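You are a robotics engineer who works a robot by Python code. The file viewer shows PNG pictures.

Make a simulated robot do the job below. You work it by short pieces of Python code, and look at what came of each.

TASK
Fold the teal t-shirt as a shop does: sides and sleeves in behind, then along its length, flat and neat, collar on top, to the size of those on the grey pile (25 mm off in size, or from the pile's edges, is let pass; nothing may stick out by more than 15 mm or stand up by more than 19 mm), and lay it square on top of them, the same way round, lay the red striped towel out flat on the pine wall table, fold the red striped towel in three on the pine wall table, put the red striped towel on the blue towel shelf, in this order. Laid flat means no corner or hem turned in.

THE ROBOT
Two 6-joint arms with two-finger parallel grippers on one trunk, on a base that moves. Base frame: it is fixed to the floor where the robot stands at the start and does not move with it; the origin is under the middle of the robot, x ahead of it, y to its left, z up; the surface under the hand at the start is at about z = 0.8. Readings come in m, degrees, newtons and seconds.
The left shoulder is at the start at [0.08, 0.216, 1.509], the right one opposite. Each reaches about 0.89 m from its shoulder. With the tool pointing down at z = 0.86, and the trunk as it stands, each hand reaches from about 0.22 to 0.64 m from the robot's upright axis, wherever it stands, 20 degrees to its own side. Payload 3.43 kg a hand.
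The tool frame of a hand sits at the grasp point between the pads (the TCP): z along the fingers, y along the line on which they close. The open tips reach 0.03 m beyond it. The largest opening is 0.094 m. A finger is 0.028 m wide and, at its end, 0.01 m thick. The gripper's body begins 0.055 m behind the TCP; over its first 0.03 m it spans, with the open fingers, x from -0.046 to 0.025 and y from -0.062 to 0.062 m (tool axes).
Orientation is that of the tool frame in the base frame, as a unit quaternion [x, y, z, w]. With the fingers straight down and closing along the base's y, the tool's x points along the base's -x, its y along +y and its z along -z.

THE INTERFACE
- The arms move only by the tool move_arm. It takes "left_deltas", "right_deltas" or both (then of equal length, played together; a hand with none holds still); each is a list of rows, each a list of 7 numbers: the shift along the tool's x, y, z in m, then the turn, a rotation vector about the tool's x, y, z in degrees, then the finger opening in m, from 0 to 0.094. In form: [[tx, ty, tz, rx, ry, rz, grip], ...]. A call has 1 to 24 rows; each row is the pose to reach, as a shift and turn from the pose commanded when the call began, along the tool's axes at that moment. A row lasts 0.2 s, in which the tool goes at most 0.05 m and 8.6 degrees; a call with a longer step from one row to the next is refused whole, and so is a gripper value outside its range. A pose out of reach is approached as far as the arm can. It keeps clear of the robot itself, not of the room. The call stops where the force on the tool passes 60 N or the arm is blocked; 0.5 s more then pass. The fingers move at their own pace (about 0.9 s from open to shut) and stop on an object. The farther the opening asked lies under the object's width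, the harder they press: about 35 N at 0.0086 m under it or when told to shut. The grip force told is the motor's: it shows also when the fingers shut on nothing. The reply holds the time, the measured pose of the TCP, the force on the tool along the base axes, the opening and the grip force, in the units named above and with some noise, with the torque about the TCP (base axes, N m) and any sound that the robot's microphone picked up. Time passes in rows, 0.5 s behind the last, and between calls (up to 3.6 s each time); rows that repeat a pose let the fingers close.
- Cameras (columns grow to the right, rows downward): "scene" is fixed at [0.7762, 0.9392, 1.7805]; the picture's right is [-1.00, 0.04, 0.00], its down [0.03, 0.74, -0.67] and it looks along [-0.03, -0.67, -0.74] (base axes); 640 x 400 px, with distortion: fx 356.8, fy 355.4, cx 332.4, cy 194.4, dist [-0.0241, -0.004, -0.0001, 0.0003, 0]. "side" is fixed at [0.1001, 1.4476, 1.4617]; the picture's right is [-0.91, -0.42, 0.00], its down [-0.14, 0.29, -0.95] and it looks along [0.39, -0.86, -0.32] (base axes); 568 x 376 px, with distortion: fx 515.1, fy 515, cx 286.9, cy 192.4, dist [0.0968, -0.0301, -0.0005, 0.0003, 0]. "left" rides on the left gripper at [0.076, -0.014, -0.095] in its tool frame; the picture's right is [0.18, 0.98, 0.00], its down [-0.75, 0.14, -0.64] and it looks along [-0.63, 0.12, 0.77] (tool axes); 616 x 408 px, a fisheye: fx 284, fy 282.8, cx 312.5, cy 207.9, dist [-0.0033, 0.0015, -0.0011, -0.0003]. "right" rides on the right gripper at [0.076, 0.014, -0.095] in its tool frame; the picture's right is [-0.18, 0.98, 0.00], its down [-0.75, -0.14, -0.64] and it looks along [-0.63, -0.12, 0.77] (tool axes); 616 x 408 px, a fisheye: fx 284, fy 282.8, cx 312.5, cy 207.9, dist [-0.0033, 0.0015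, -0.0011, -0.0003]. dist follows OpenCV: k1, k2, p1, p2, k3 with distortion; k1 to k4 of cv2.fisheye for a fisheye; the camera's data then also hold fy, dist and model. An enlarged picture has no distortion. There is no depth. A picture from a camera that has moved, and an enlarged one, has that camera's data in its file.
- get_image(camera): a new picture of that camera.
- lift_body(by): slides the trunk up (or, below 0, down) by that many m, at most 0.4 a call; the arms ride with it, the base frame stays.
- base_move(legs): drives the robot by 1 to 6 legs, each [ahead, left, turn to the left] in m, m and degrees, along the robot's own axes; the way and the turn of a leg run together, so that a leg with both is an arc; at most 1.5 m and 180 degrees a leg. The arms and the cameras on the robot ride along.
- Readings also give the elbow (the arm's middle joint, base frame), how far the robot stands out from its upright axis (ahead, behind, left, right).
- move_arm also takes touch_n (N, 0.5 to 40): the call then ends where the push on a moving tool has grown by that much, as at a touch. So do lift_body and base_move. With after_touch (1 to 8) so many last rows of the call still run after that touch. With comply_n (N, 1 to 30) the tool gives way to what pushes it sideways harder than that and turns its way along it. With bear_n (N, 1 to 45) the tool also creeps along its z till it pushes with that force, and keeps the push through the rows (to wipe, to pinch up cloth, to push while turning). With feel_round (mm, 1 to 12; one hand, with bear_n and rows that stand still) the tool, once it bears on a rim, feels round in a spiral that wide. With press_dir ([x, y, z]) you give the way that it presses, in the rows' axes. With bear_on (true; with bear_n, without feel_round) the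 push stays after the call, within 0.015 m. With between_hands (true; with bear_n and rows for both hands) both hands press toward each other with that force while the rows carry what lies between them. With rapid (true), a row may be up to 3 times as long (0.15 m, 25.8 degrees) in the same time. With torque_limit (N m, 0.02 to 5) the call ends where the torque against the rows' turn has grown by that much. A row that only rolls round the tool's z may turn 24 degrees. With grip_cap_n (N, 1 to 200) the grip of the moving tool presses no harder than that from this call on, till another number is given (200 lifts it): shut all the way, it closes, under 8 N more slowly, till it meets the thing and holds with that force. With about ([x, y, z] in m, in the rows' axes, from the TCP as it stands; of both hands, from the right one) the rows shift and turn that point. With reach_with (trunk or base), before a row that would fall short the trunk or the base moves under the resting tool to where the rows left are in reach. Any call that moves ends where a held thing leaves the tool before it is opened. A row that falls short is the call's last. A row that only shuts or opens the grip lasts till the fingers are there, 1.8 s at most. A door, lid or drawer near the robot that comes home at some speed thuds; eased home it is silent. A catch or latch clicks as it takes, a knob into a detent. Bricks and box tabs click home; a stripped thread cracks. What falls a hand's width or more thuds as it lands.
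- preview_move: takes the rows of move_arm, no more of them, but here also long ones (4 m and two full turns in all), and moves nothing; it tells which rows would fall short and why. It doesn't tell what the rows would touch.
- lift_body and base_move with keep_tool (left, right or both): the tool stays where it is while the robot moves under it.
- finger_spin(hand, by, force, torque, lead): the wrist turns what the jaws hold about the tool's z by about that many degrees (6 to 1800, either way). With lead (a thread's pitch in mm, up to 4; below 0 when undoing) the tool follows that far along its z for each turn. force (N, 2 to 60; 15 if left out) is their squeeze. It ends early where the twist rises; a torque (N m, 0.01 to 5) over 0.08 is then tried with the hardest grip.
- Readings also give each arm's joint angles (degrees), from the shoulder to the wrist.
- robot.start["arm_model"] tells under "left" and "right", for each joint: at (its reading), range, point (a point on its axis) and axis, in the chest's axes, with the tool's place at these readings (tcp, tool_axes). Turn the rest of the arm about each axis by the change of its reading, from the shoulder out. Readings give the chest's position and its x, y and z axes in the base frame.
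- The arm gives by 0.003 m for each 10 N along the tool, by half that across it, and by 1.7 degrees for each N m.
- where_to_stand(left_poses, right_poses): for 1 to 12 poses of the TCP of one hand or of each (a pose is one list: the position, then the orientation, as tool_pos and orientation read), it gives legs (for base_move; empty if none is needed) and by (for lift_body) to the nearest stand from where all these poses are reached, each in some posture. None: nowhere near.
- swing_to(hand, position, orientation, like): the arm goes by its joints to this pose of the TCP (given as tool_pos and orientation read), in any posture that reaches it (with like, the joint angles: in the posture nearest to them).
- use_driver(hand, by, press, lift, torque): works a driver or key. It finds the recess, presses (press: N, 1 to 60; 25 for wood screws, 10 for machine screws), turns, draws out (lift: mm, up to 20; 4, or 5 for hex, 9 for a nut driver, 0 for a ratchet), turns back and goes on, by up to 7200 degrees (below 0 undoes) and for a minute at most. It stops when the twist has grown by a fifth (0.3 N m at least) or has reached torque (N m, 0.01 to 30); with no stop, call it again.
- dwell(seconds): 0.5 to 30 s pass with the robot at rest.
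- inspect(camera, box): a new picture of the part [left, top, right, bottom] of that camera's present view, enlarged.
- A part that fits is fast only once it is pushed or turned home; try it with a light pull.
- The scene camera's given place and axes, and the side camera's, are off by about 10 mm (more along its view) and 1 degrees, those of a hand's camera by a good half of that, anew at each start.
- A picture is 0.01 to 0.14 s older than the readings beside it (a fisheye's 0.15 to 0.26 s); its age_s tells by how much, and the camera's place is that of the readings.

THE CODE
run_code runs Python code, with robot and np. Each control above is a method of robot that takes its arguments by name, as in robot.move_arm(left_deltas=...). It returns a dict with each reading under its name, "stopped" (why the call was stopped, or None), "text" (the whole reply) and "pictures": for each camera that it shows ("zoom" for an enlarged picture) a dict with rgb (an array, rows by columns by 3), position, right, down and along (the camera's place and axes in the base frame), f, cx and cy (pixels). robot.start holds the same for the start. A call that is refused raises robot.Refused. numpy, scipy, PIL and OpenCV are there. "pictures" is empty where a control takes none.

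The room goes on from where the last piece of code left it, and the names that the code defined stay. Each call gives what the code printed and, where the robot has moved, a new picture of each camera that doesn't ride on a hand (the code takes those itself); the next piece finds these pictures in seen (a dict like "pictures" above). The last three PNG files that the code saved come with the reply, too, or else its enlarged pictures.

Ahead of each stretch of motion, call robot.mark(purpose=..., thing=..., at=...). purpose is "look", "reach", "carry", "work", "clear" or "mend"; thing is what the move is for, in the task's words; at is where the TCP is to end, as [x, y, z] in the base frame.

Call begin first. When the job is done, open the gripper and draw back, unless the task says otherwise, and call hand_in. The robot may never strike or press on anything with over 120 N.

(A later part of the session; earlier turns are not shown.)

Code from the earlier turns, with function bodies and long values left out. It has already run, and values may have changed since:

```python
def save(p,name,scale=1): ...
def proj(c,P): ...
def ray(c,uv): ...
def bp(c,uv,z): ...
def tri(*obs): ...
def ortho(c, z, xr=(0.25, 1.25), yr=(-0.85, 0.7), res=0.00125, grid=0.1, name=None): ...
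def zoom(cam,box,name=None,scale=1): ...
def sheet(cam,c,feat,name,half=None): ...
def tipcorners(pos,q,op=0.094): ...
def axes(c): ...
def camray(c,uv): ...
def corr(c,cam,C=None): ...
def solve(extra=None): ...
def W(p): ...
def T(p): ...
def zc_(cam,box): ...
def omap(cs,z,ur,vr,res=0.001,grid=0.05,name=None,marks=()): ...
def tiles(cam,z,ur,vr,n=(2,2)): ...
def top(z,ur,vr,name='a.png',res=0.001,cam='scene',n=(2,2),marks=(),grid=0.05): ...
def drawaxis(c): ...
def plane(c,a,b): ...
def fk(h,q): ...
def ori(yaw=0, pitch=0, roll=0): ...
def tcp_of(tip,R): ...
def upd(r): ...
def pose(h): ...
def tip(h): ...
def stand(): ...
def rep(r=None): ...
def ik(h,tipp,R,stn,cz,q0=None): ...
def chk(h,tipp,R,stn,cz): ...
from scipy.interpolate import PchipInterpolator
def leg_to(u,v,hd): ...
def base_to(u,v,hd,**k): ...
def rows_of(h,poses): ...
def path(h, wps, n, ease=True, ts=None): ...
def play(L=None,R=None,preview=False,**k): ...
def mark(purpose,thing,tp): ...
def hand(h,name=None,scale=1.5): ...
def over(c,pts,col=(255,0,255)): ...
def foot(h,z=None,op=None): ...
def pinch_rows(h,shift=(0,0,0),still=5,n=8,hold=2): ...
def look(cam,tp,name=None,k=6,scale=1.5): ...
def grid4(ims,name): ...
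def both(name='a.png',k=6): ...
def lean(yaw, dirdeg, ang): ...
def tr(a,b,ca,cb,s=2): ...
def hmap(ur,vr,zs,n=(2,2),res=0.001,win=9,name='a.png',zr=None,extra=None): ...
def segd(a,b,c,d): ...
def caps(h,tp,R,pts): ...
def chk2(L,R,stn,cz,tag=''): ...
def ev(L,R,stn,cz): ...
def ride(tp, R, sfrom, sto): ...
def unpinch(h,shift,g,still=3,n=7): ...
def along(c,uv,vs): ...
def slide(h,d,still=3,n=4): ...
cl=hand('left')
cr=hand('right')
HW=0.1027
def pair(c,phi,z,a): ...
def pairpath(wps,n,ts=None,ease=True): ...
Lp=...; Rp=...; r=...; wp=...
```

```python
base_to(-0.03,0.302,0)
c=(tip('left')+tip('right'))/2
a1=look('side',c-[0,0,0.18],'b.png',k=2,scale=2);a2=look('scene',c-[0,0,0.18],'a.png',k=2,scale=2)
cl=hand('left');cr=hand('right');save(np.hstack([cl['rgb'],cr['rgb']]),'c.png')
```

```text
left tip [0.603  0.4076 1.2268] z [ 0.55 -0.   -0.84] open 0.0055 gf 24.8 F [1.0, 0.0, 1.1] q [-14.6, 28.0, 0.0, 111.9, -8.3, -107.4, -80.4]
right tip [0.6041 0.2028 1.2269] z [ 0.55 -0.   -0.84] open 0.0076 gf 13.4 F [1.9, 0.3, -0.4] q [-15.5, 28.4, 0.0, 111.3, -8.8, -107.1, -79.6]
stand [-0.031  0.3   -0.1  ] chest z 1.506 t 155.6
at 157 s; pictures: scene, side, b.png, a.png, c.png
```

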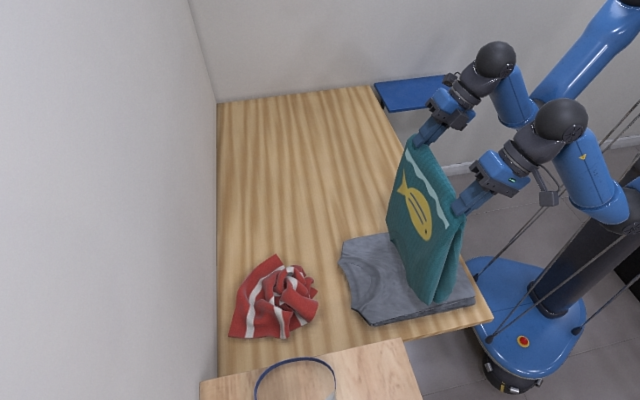

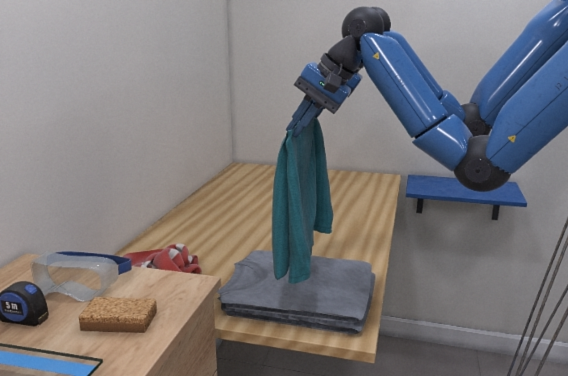

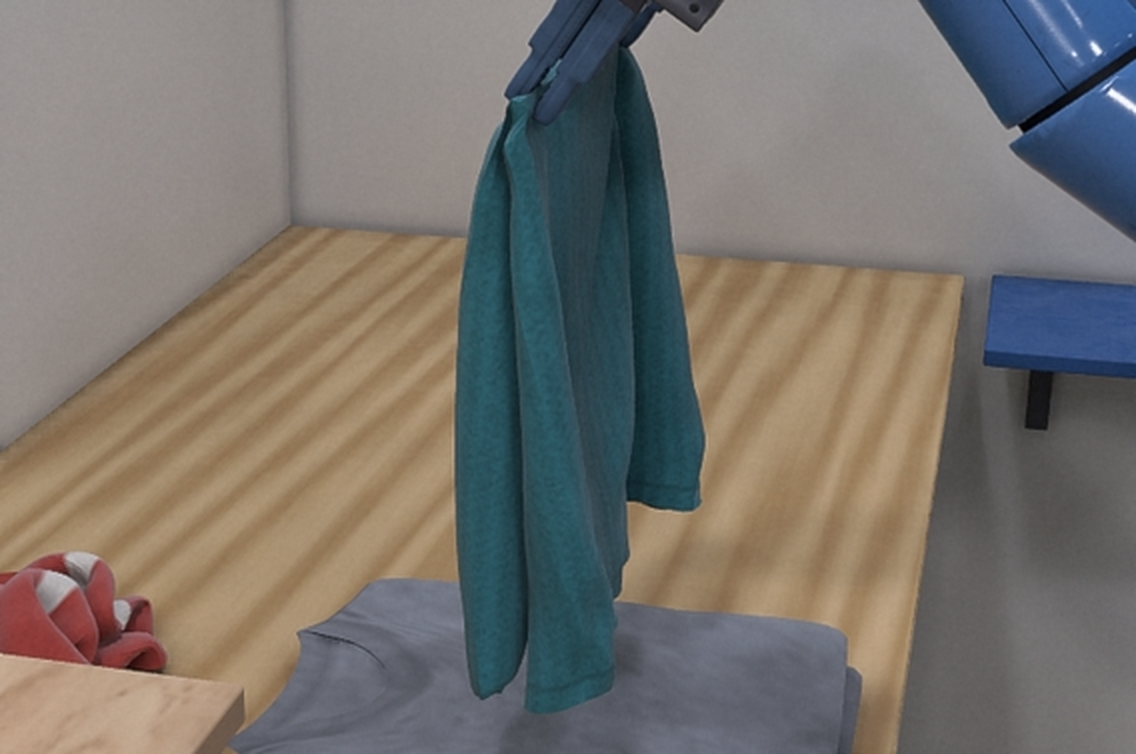

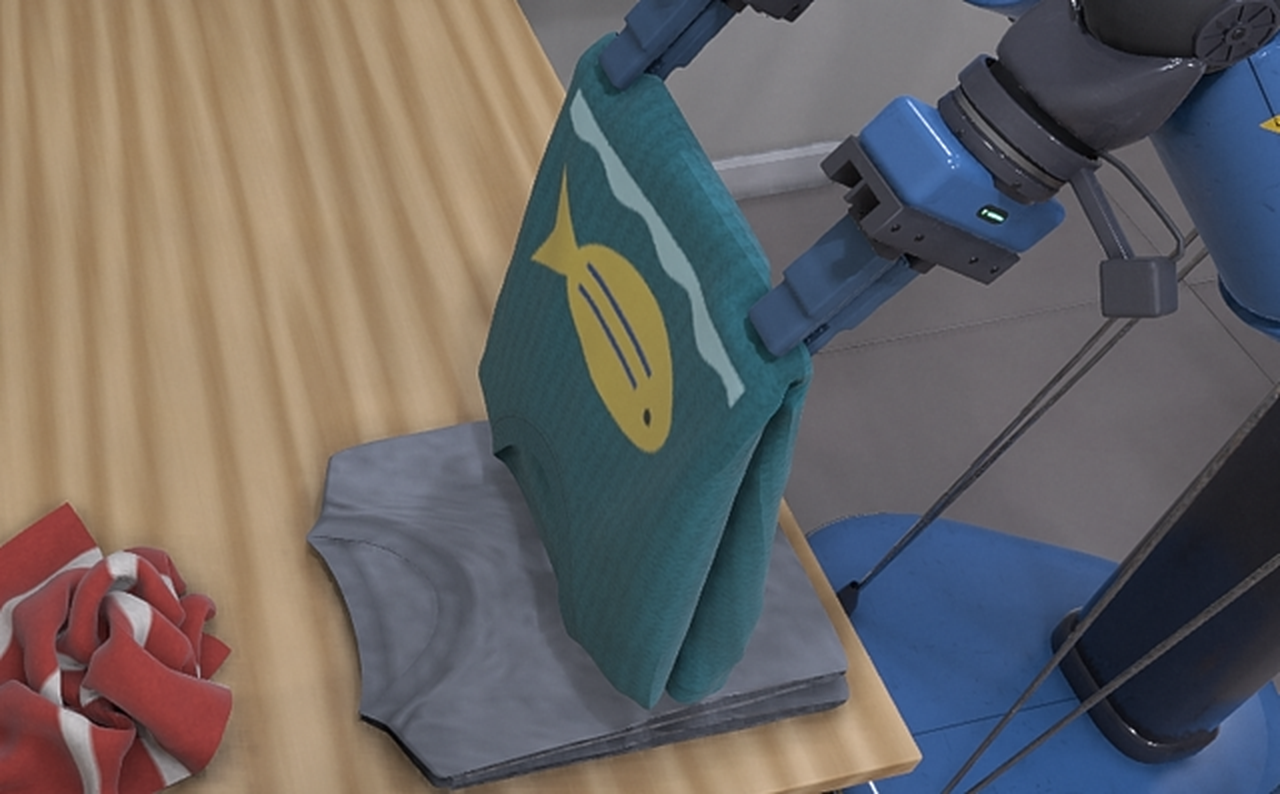

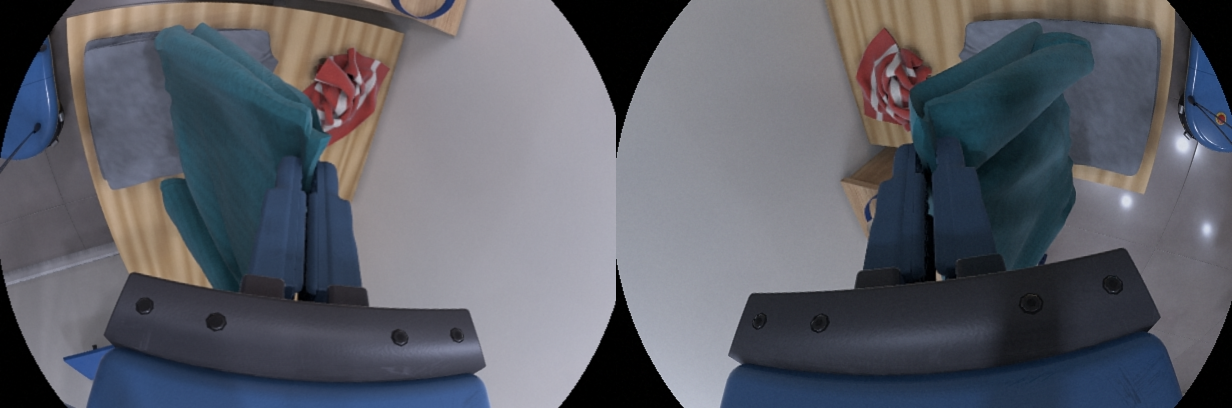

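```python
VC=0.303
Lp,Rp=pairpath([(0.6035,0.305,90,1.227,33),(0.72,VC,90,1.225,34),(0.815,VC,90,1.207,36),(0.836,VC,90,1.158,38)],18,ts=[0.35,0.72,1])
r=play(Lp,Rp,preview=True)
if 'every row' in r['text']:
    play(Lp,Rp)
    a1=look('side',(0.8,0.3,0.95),'b.png',k=2.2,scale=2);a2=look('scene',(0.8,0.3,0.92),'a.png',k=2.5,scale=2)
    cl=hand('left');cr=hand('right');save(np.hstack([cl['rgb'],cr['rgb']]),'c.png')
```

```text
every row is in reach
left tip [0.8371 0.4053 1.157 ] z [ 0.61  0.   -0.79] open 0.0055 gf 24.1 F [0.3, -1.4, 1.0] q [-9.9, 58.7, 0.0, 36.9, -7.4, -58.4, -78.3]
right tip [0.8376 0.1992 1.157 ] z [ 0.61 -0.   -0.79] open 0.0076 gf 13.1 F [2.4, 1.1, -0.5] q [-10.2, 59.0, 0.0, 36.1, -7.4, -58.0, -77.9]
stand [-0.03  0.3  -0.1 ] chest z 1.506 t 162.7
at 163 s; pictures: scene, side, b.png, a.png, c.png
```

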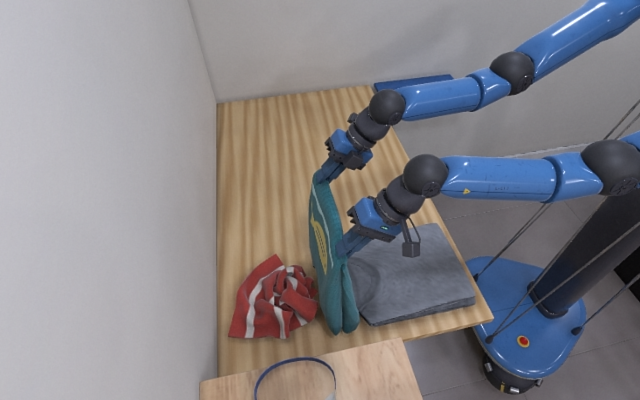

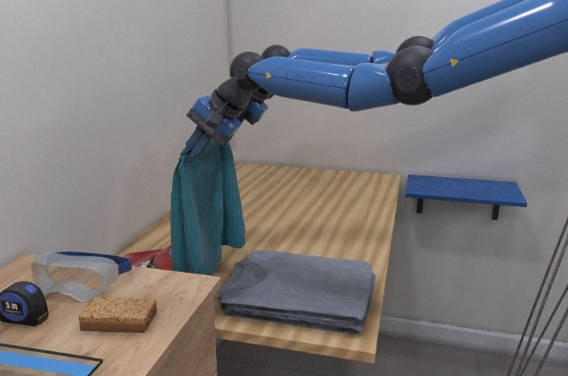

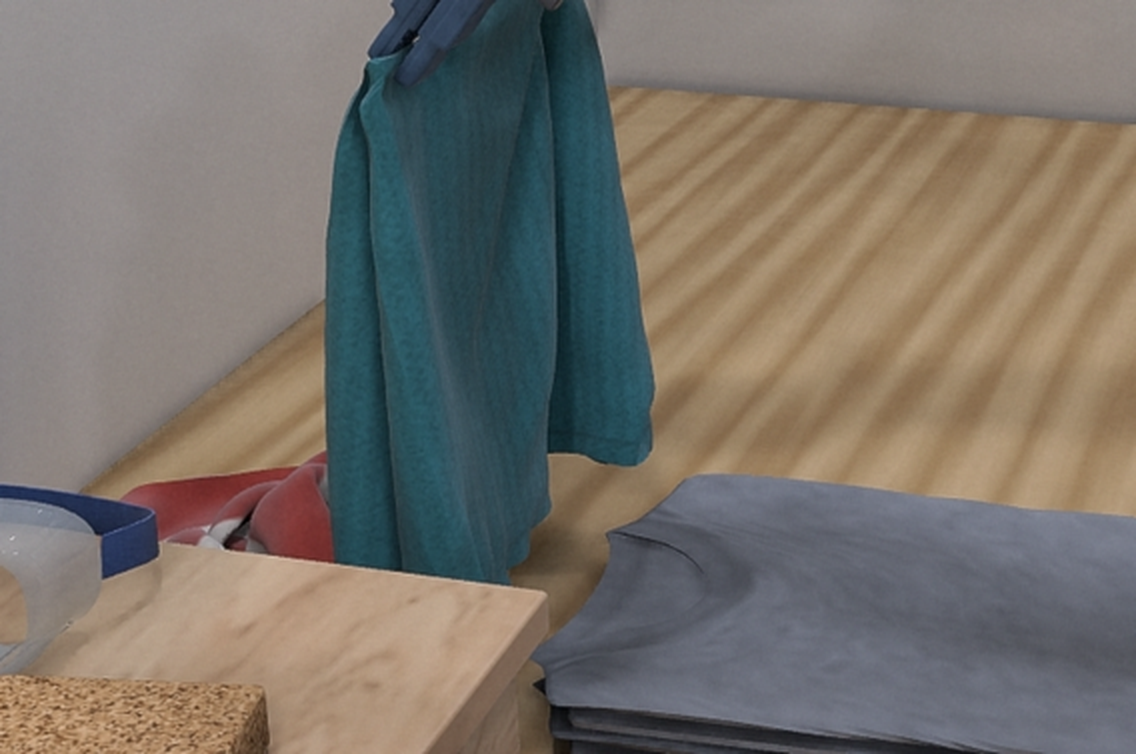

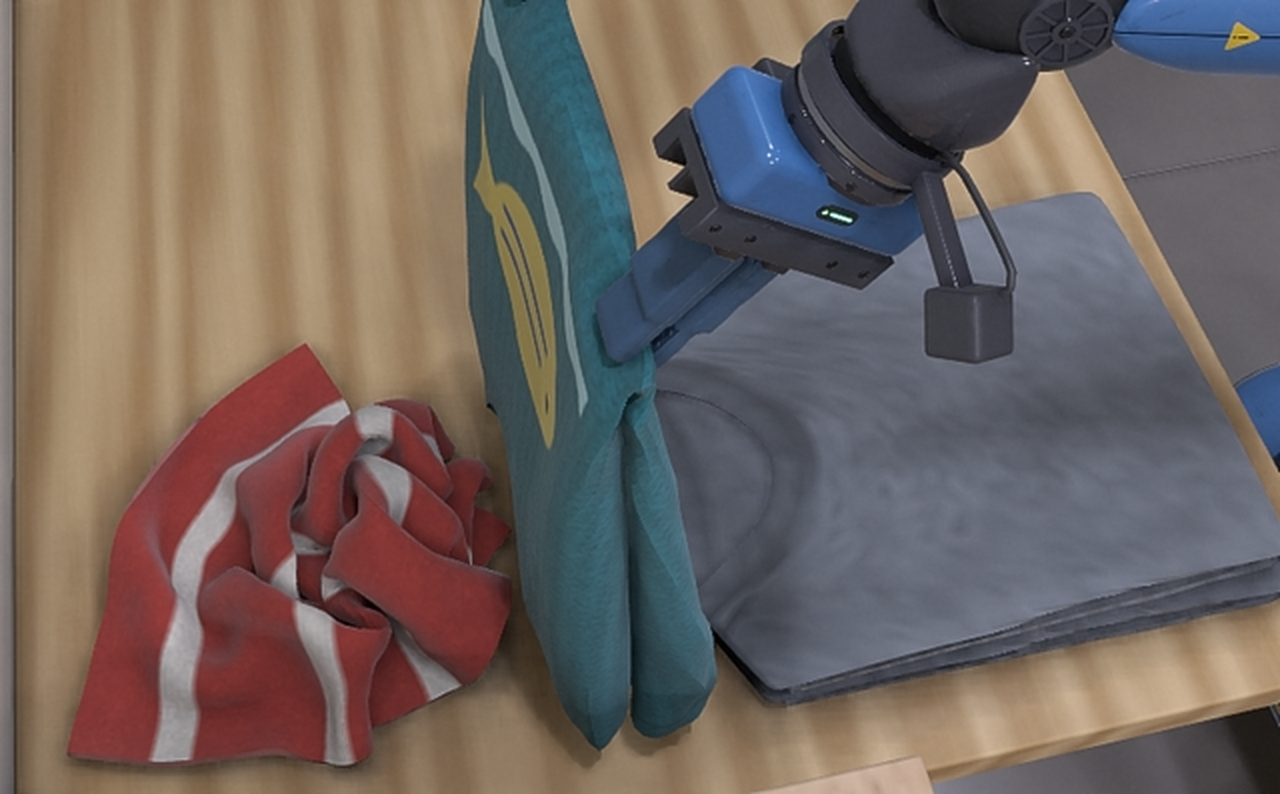

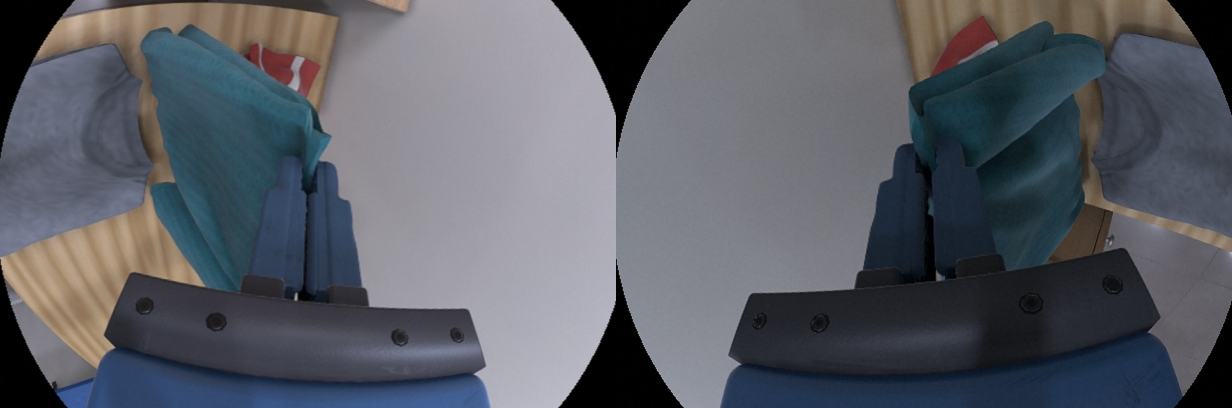

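```python
omap(cr,0.835,(0.70,0.92),(0.10,0.36),0.0004,0.02,'a.png');omap(cl,0.835,(0.70,0.92),(0.14,0.50),0.0004,0.02,'b.png')
look('side',(0.8,0.18,0.87),'c.png',k=6,scale=1.5);
```

```text
at 163 s; pictures: a.png, b.png, c.png
```

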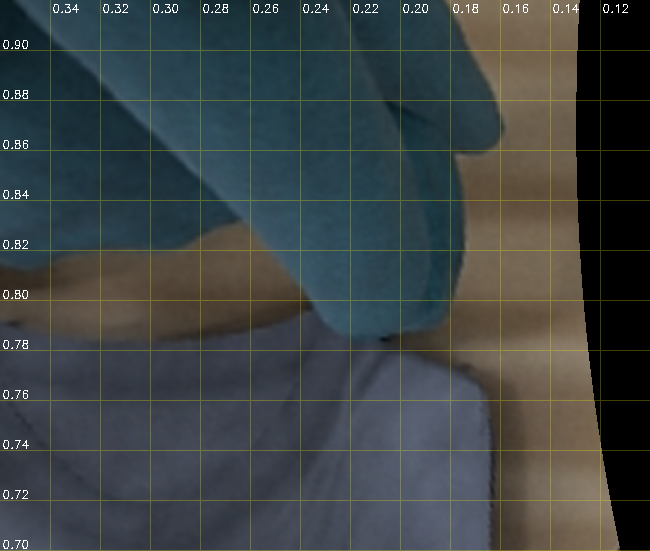

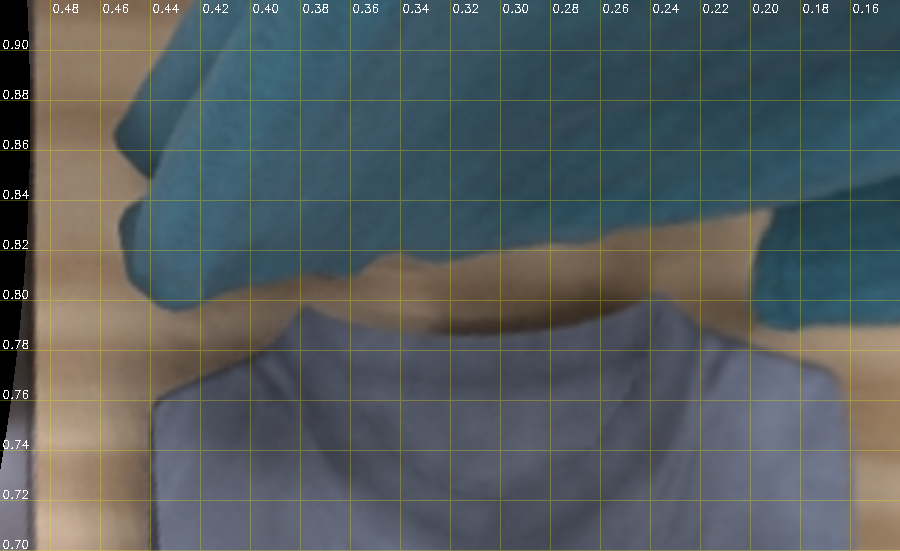

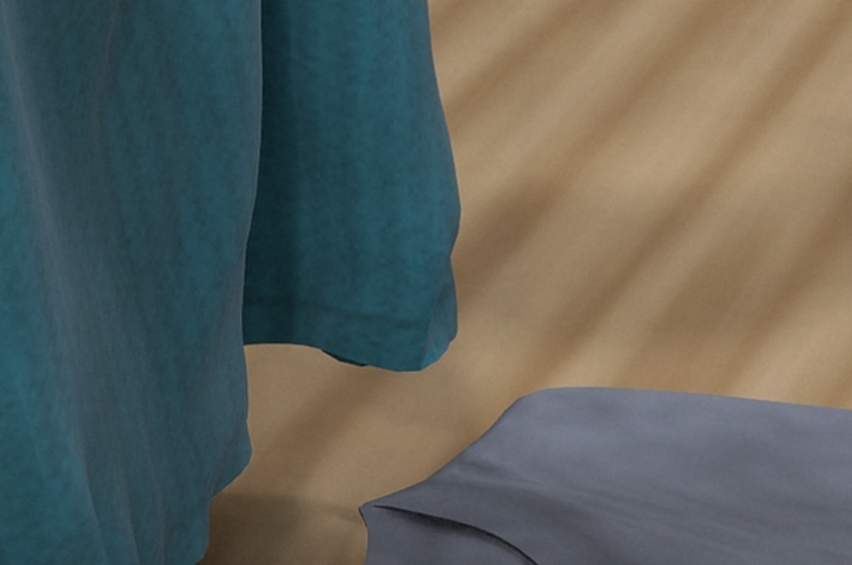

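```python
Lp,Rp=pairpath([(0.837,0.302,90,1.157,38),(0.828,0.274,90,1.148,38),(0.775,0.280,90,1.133,37),(0.718,0.300,90,1.108,36),(0.655,0.305,90,1.055,37)],24,ts=[0.2,0.47,0.73,1])
r=play(Lp,Rp,preview=True)
if 'every row' in r['text']:
    play(Lp,Rp)
    a1=look('side',(0.72,0.3,0.9),'b.png',k=3,scale=2);a2=look('scene',(0.75,0.3,0.88),'a.png',k=3,scale=2)
    cl=hand('left');cr=hand('right');save(np.hstack([cl['rgb'],cr['rgb']]),'c.png')
```

```text
every row is in reach
left tip [0.6556 0.4078 1.0553] z [ 0.61 -0.   -0.79] open 0.0055 gf 24.4 F [2.1, 0.1, 1.2] q [-13.2, 20.0, 0.0, 88.2, -8.3, -71.9, -77.0]
right tip [0.6552 0.2019 1.0546] z [ 0.61 -0.   -0.79] open 0.0076 gf 13.1 F [2.8, 0.1, 0.5] q [-14.4, 20.2, 0.0, 87.7, -9.2, -71.7, -75.7]
stand [-0.03  0.3  -0.1 ] chest z 1.506 t 168.5
at 169 s; pictures: scene, side, b.png, a.png, c.png
```

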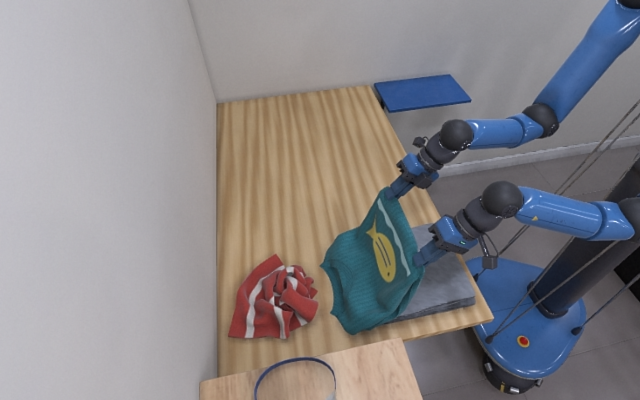

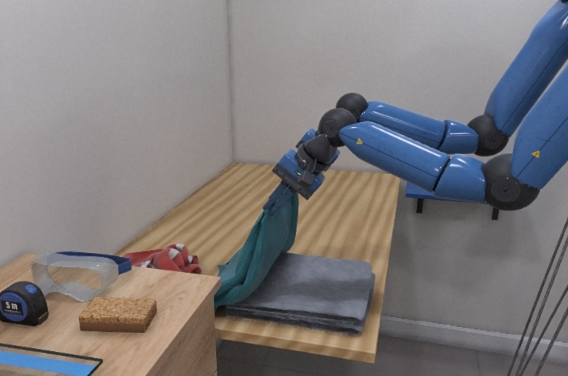

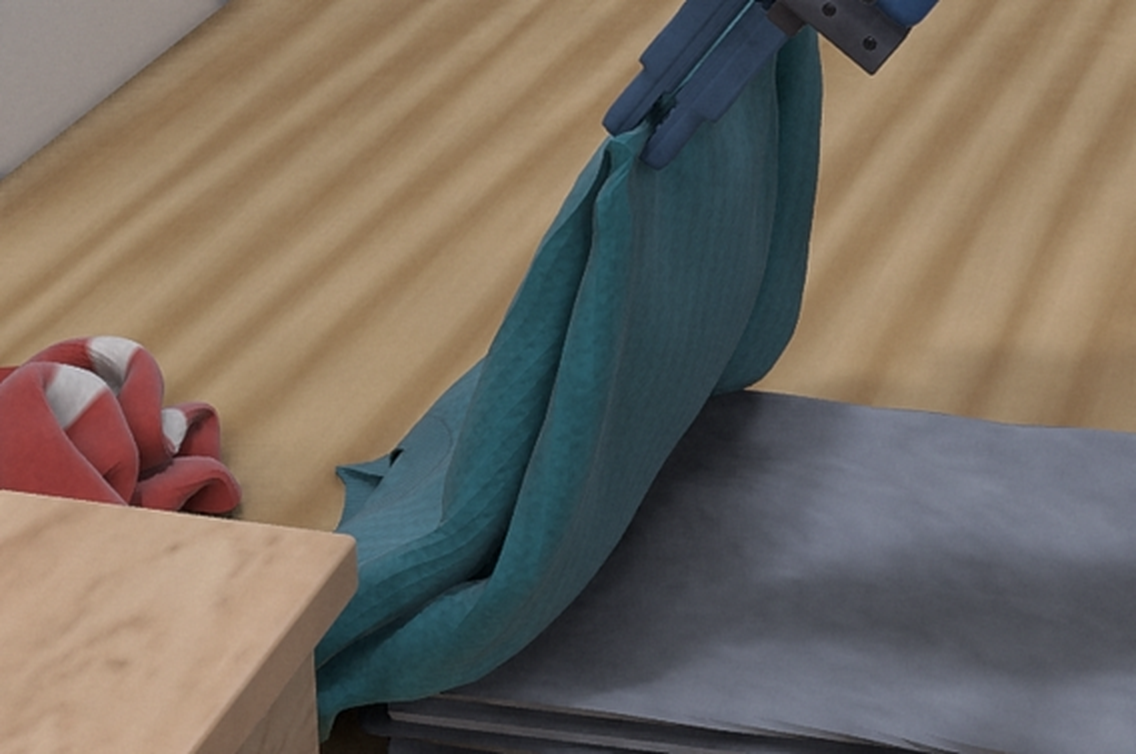

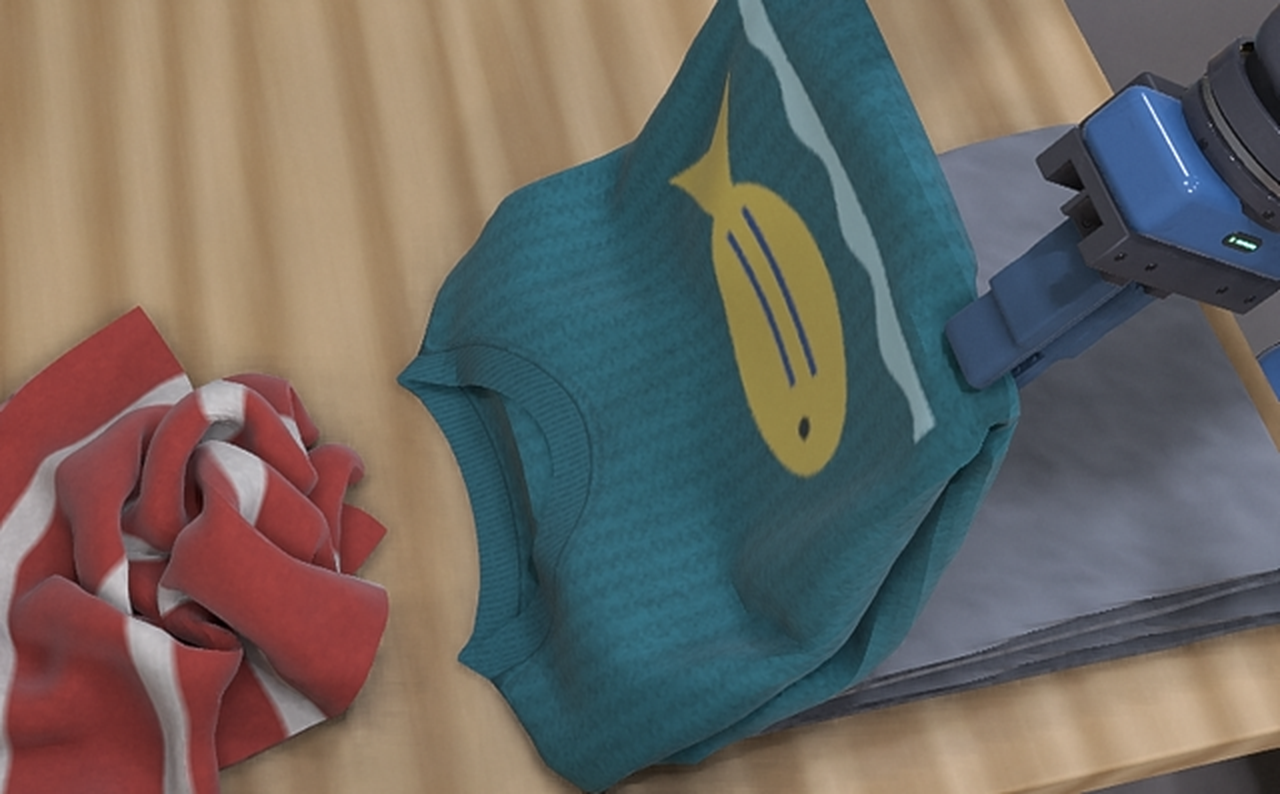

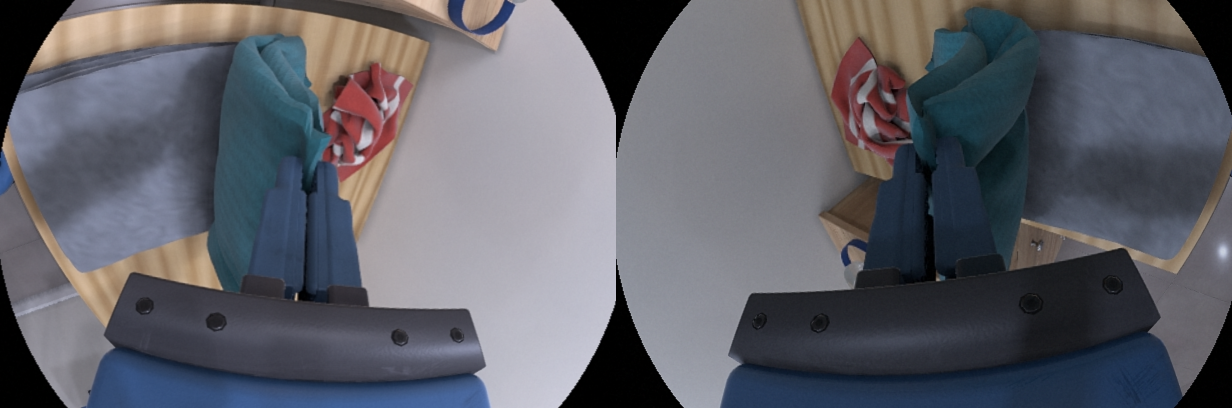

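```python
omap(cr,0.84,(0.62,0.90),(0.08,0.36),0.0004,0.02,'a.png');omap(cl,0.84,(0.62,0.90),(0.24,0.52),0.0004,0.02,'b.png')
top(0.84,(0.60,0.90),(0.08,0.52),'c.png',n=(1,1),res=0.0005,grid=0.02);
```

```text
at 169 s; pictures: a.png, b.png, c.png
```

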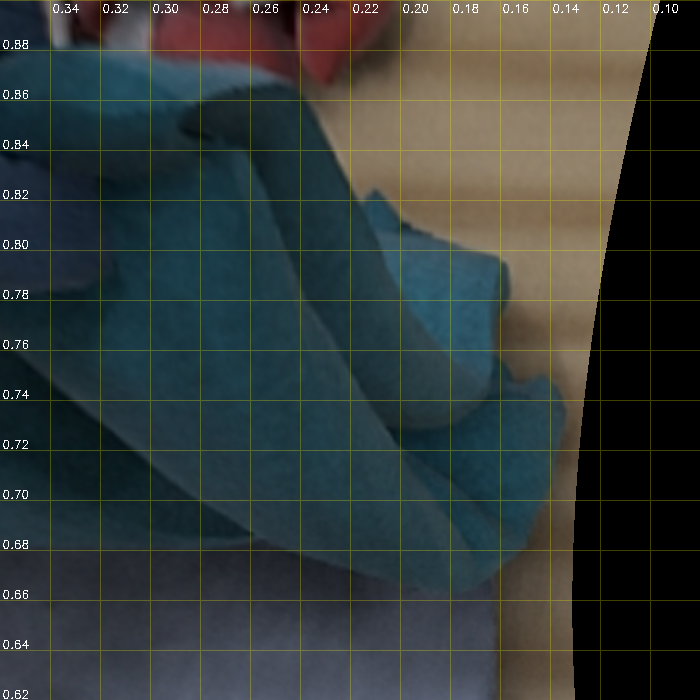

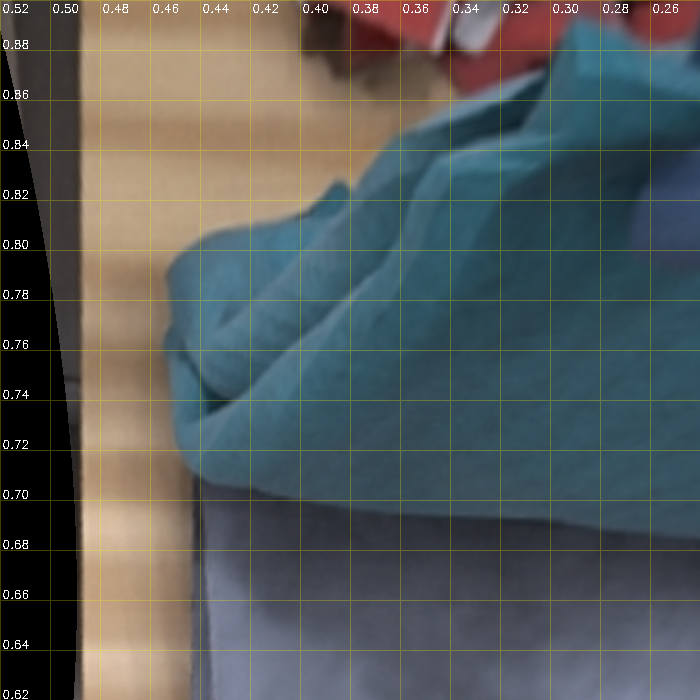

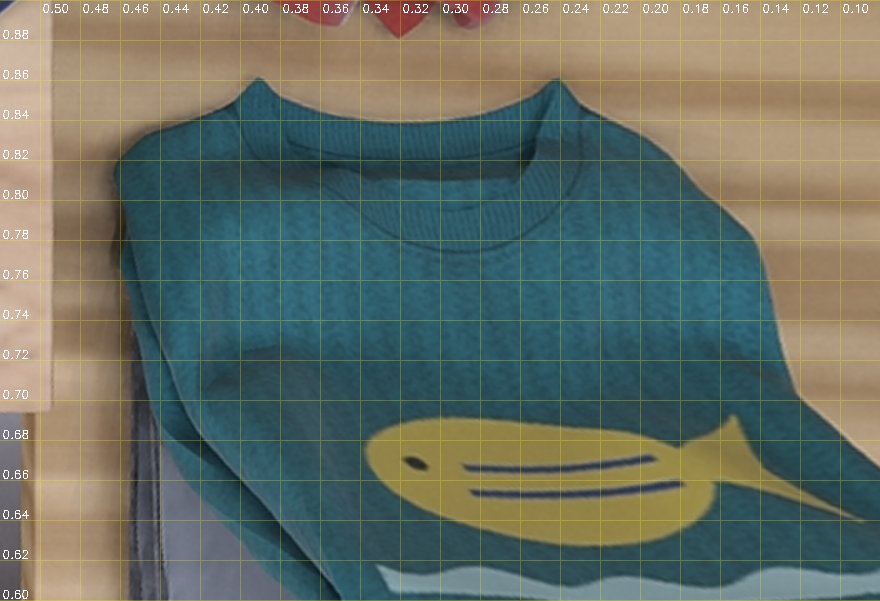

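```python
Lp,Rp=pairpath([(0.6554,0.305,90,1.055,37),(0.585,0.305,90,0.995,42),(0.525,0.305,90,0.928,50),(0.478,0.305,90,0.868,60)],20,ts=[0.35,0.68,1])
r=play(Lp,Rp,preview=True)
if 'every row' in r['text']:
    play(Lp,Rp)
    a1=look('side',(0.6,0.3,0.86),'b.png',k=2.6,scale=2)
    top(0.85,(0.38,0.90),(0.08,0.52),'a.png',n=(2,1),res=0.0006,grid=0.02)
    cl=hand('left');cr=hand('right');save(np.hstack([cl['rgb'],cr['rgb']]),'c.png')
```

```text
every row is in reach
left tip [0.4771 0.4071 0.8681] z [ 0.86 -0.   -0.5 ] open 0.0055 gf 24.4 F [1.9, 1.6, 1.8] q [-26.1, -11.1, 0.0, 78.4, -66.6, -24.3, -11.3]
right tip [0.4774 0.2026 0.868 ] z [ 0.86  0.01 -0.5 ] open 0.0073 gf 12.9 F [3.1, 1.0, 1.5] q [-27.8, -10.5, 0.0, 77.8, -67.0, -25.5, -10.4]
stand [-0.03  0.3  -0.1 ] chest z 1.506 t 173.4
at 175 s; pictures: scene, side, b.png, a.png, c.png
```

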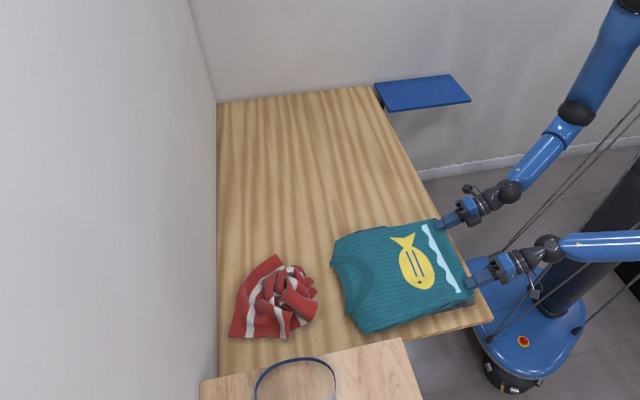

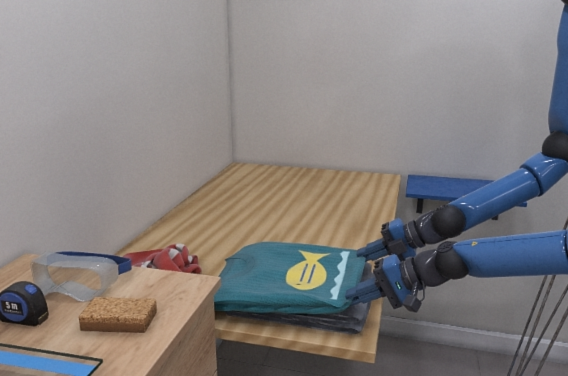

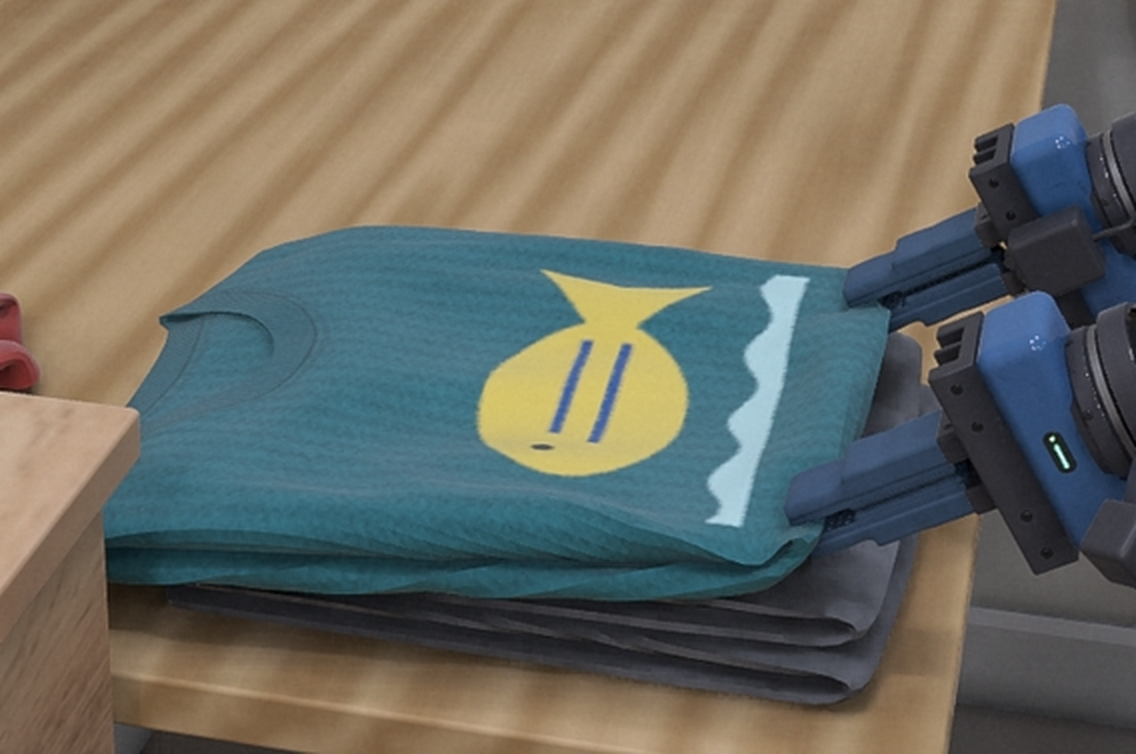

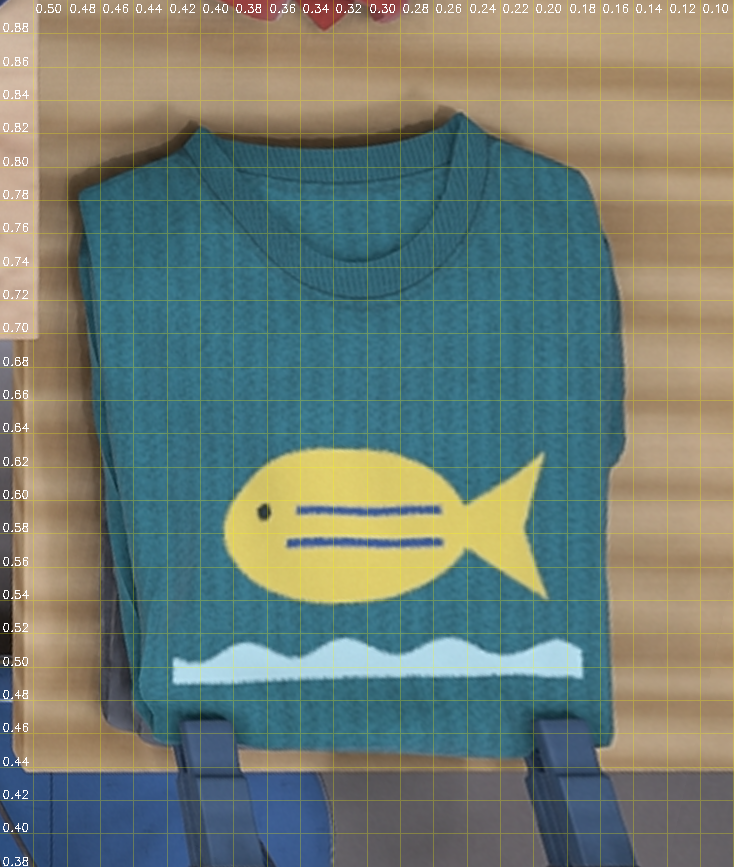

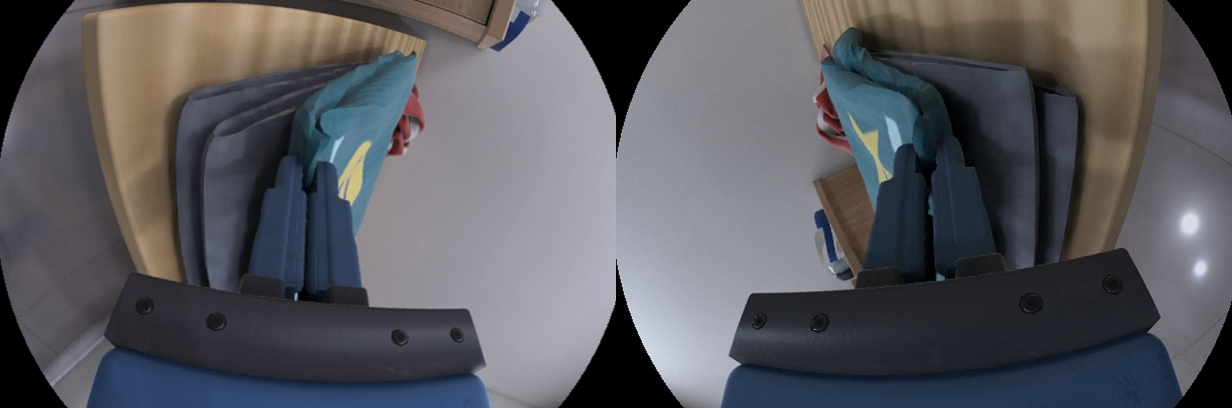

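```python
rep()
```

```text
left tip [0.4771 0.4071 0.8681] z [ 0.86 -0.   -0.5 ] open 0.0055 gf 24.4 F [1.9, 1.6, 1.8] q [-26.1, -11.1, 0.0, 78.4, -66.6, -24.3, -11.3]
right tip [0.4774 0.2026 0.868 ] z [ 0.86  0.01 -0.5 ] open 0.0073 gf 12.9 F [3.1, 1.0, 1.5] q [-27.8, -10.5, 0.0, 77.8, -67.0, -25.5, -10.4]
stand [-0.03  0.3  -0.1 ] chest z 1.506 t 173.4
at 175 s; pictures: none, as the robot has not moved
```

```python
top(0.85,(0.38,0.88),(0.08,0.52),'a.png',res=0.0006)
cl=hand('left','b.png');cr=hand('right','c.png')
```

```text
at 176 s; pictures: a.png, b.png, c.png
```

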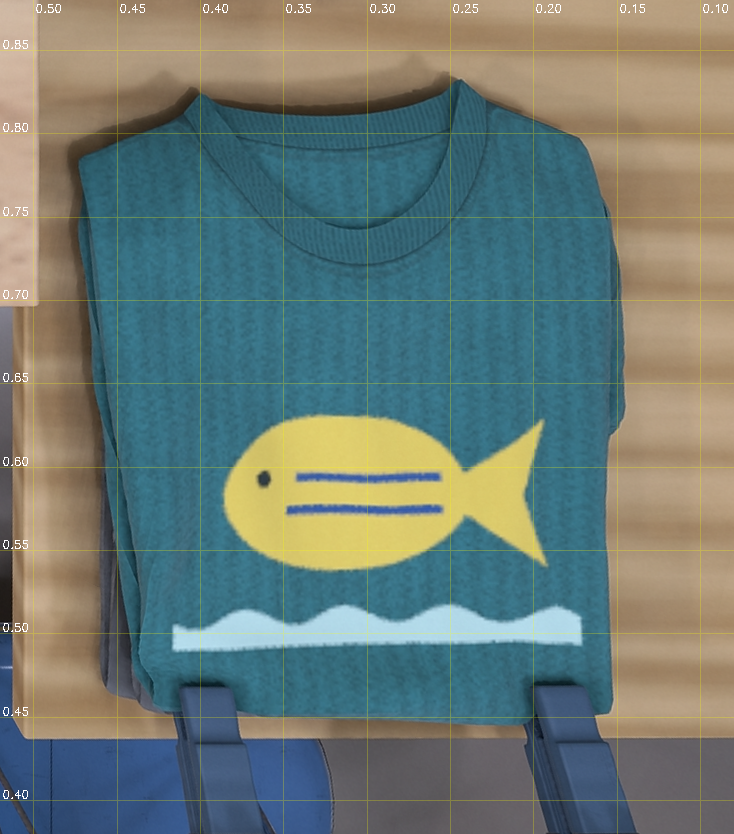

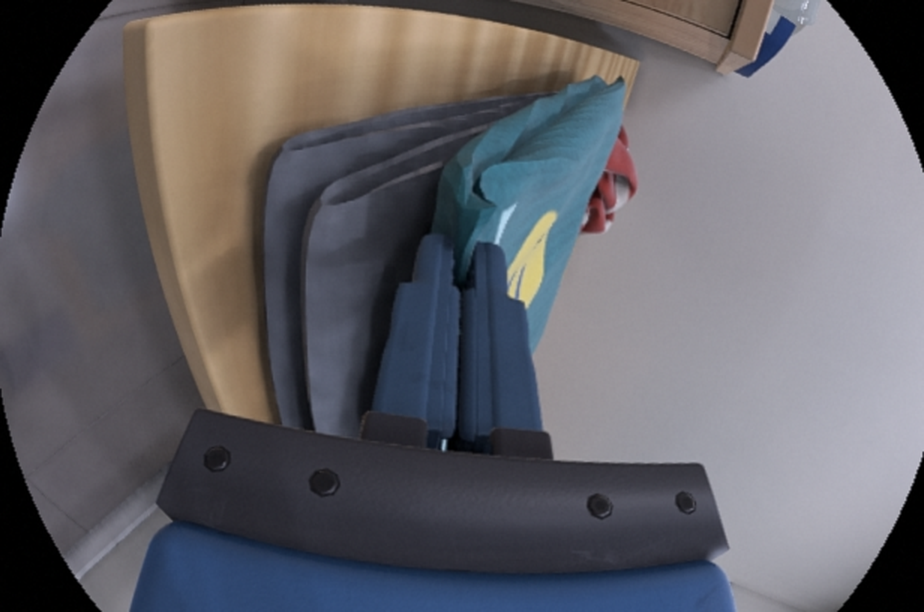

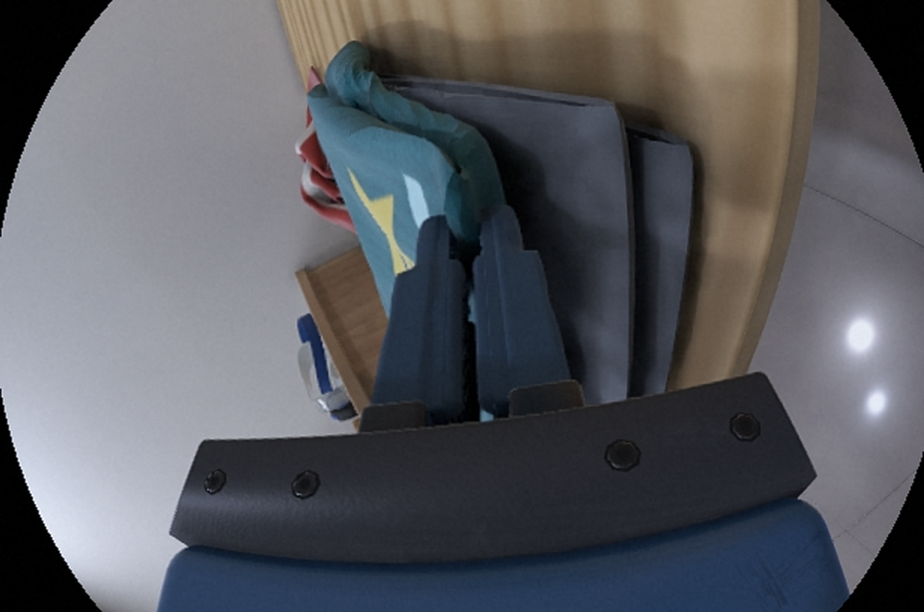

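```python
ca=look('scene',(0.63,0.30,0.85),'a.png',k=3.2,scale=2)
cb=look('side',(0.63,0.30,0.85),'b.png',k=3.2,scale=2)
print(ca['rgb'].shape,cb['rgb'].shape)
```

```text
(397, 640, 3) (377, 568, 3)
at 176 s; pictures: a.png, b.png
```

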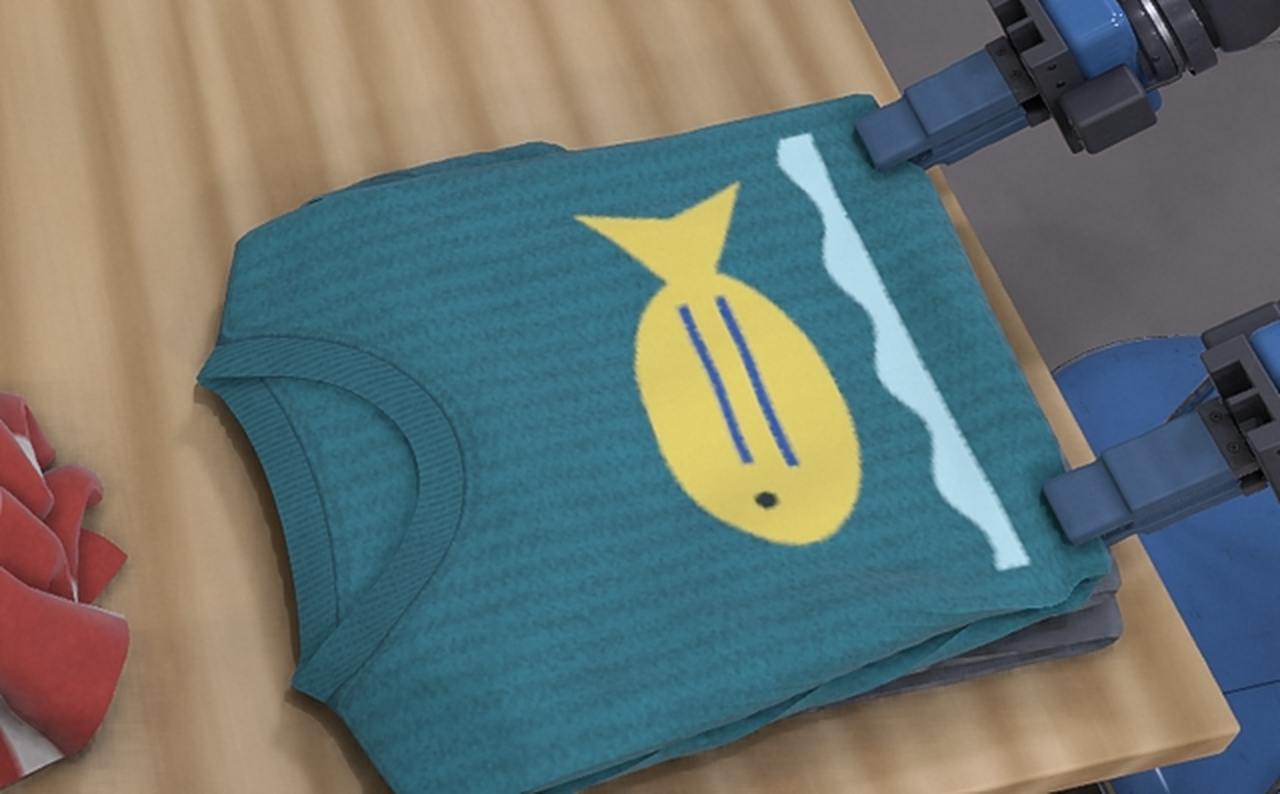

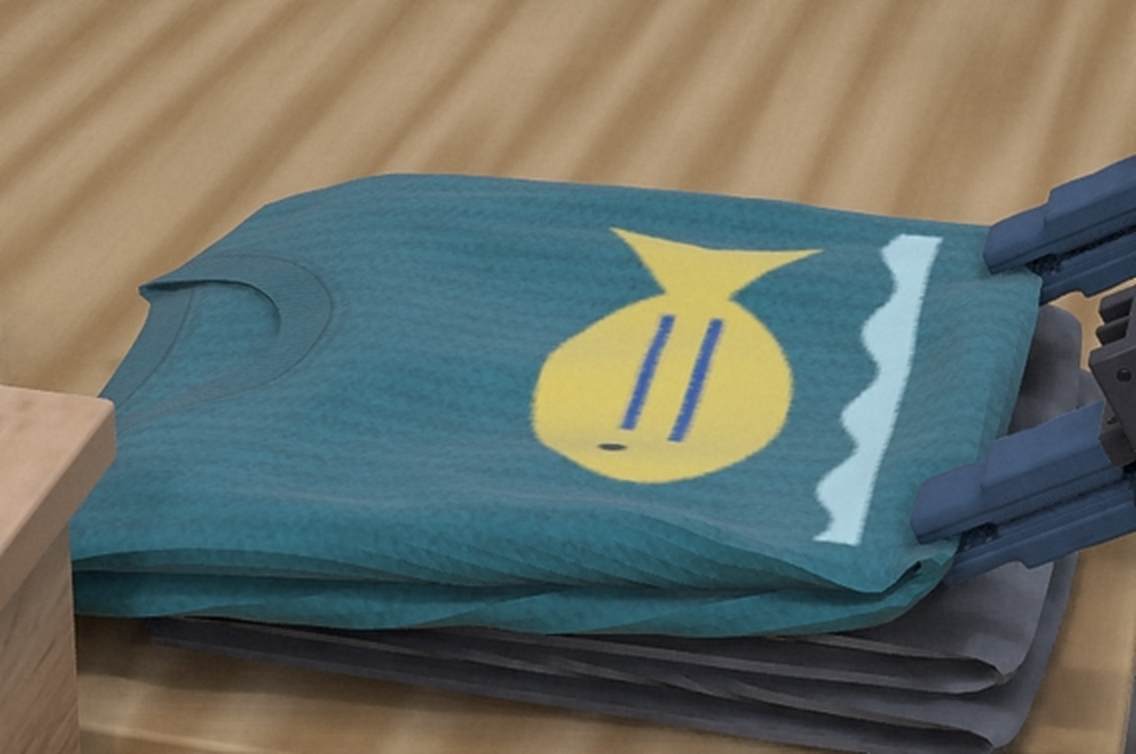

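```python
for nm,a,b in [('collarR',(197,380),(139,289)),('eye',(766,499),(611,446)),('tailfar',(574,216),(611,228)),('tailnear',(739,182),(822,251)),('waveR',(811,134),(941,237)),('waveL',(1029,565),(858,543)),('shR',(236,244),(266,204)),('neckfront',(464,480),(333,300))]:
    print(nm,tr(a,b,ca,cb))
H,Q=hmap((0.43,0.84),(0.13,0.48),np.arange(0.80,0.90,0.002),name='a.png')
```

```text
collarR (array([0.8303, 0.2342, 0.8312]), [0.0, 0.0])
eye (array([0.5981, 0.3684, 0.8638]), [0.0003, 0.0003])
tailfar (array([0.6354, 0.2076, 0.8704]), [0.0003, 0.0003])
tailnear (array([0.5492, 0.2058, 0.8699]), [0.0005, 0.0005])
waveR (array([0.5042, 0.1876, 0.8728]), [0.0004, 0.0004])
waveL (array([0.5006, 0.4258, 0.8717]), [0.0005, 0.0005])
shR (array([0.7964, 0.17  , 0.8444]), [0.0003, 0.0003])
neckfront (array([0.7228, 0.3326, 0.883 ]), [0.0099, 0.0099])
at 176 s; pictures: a.png
```

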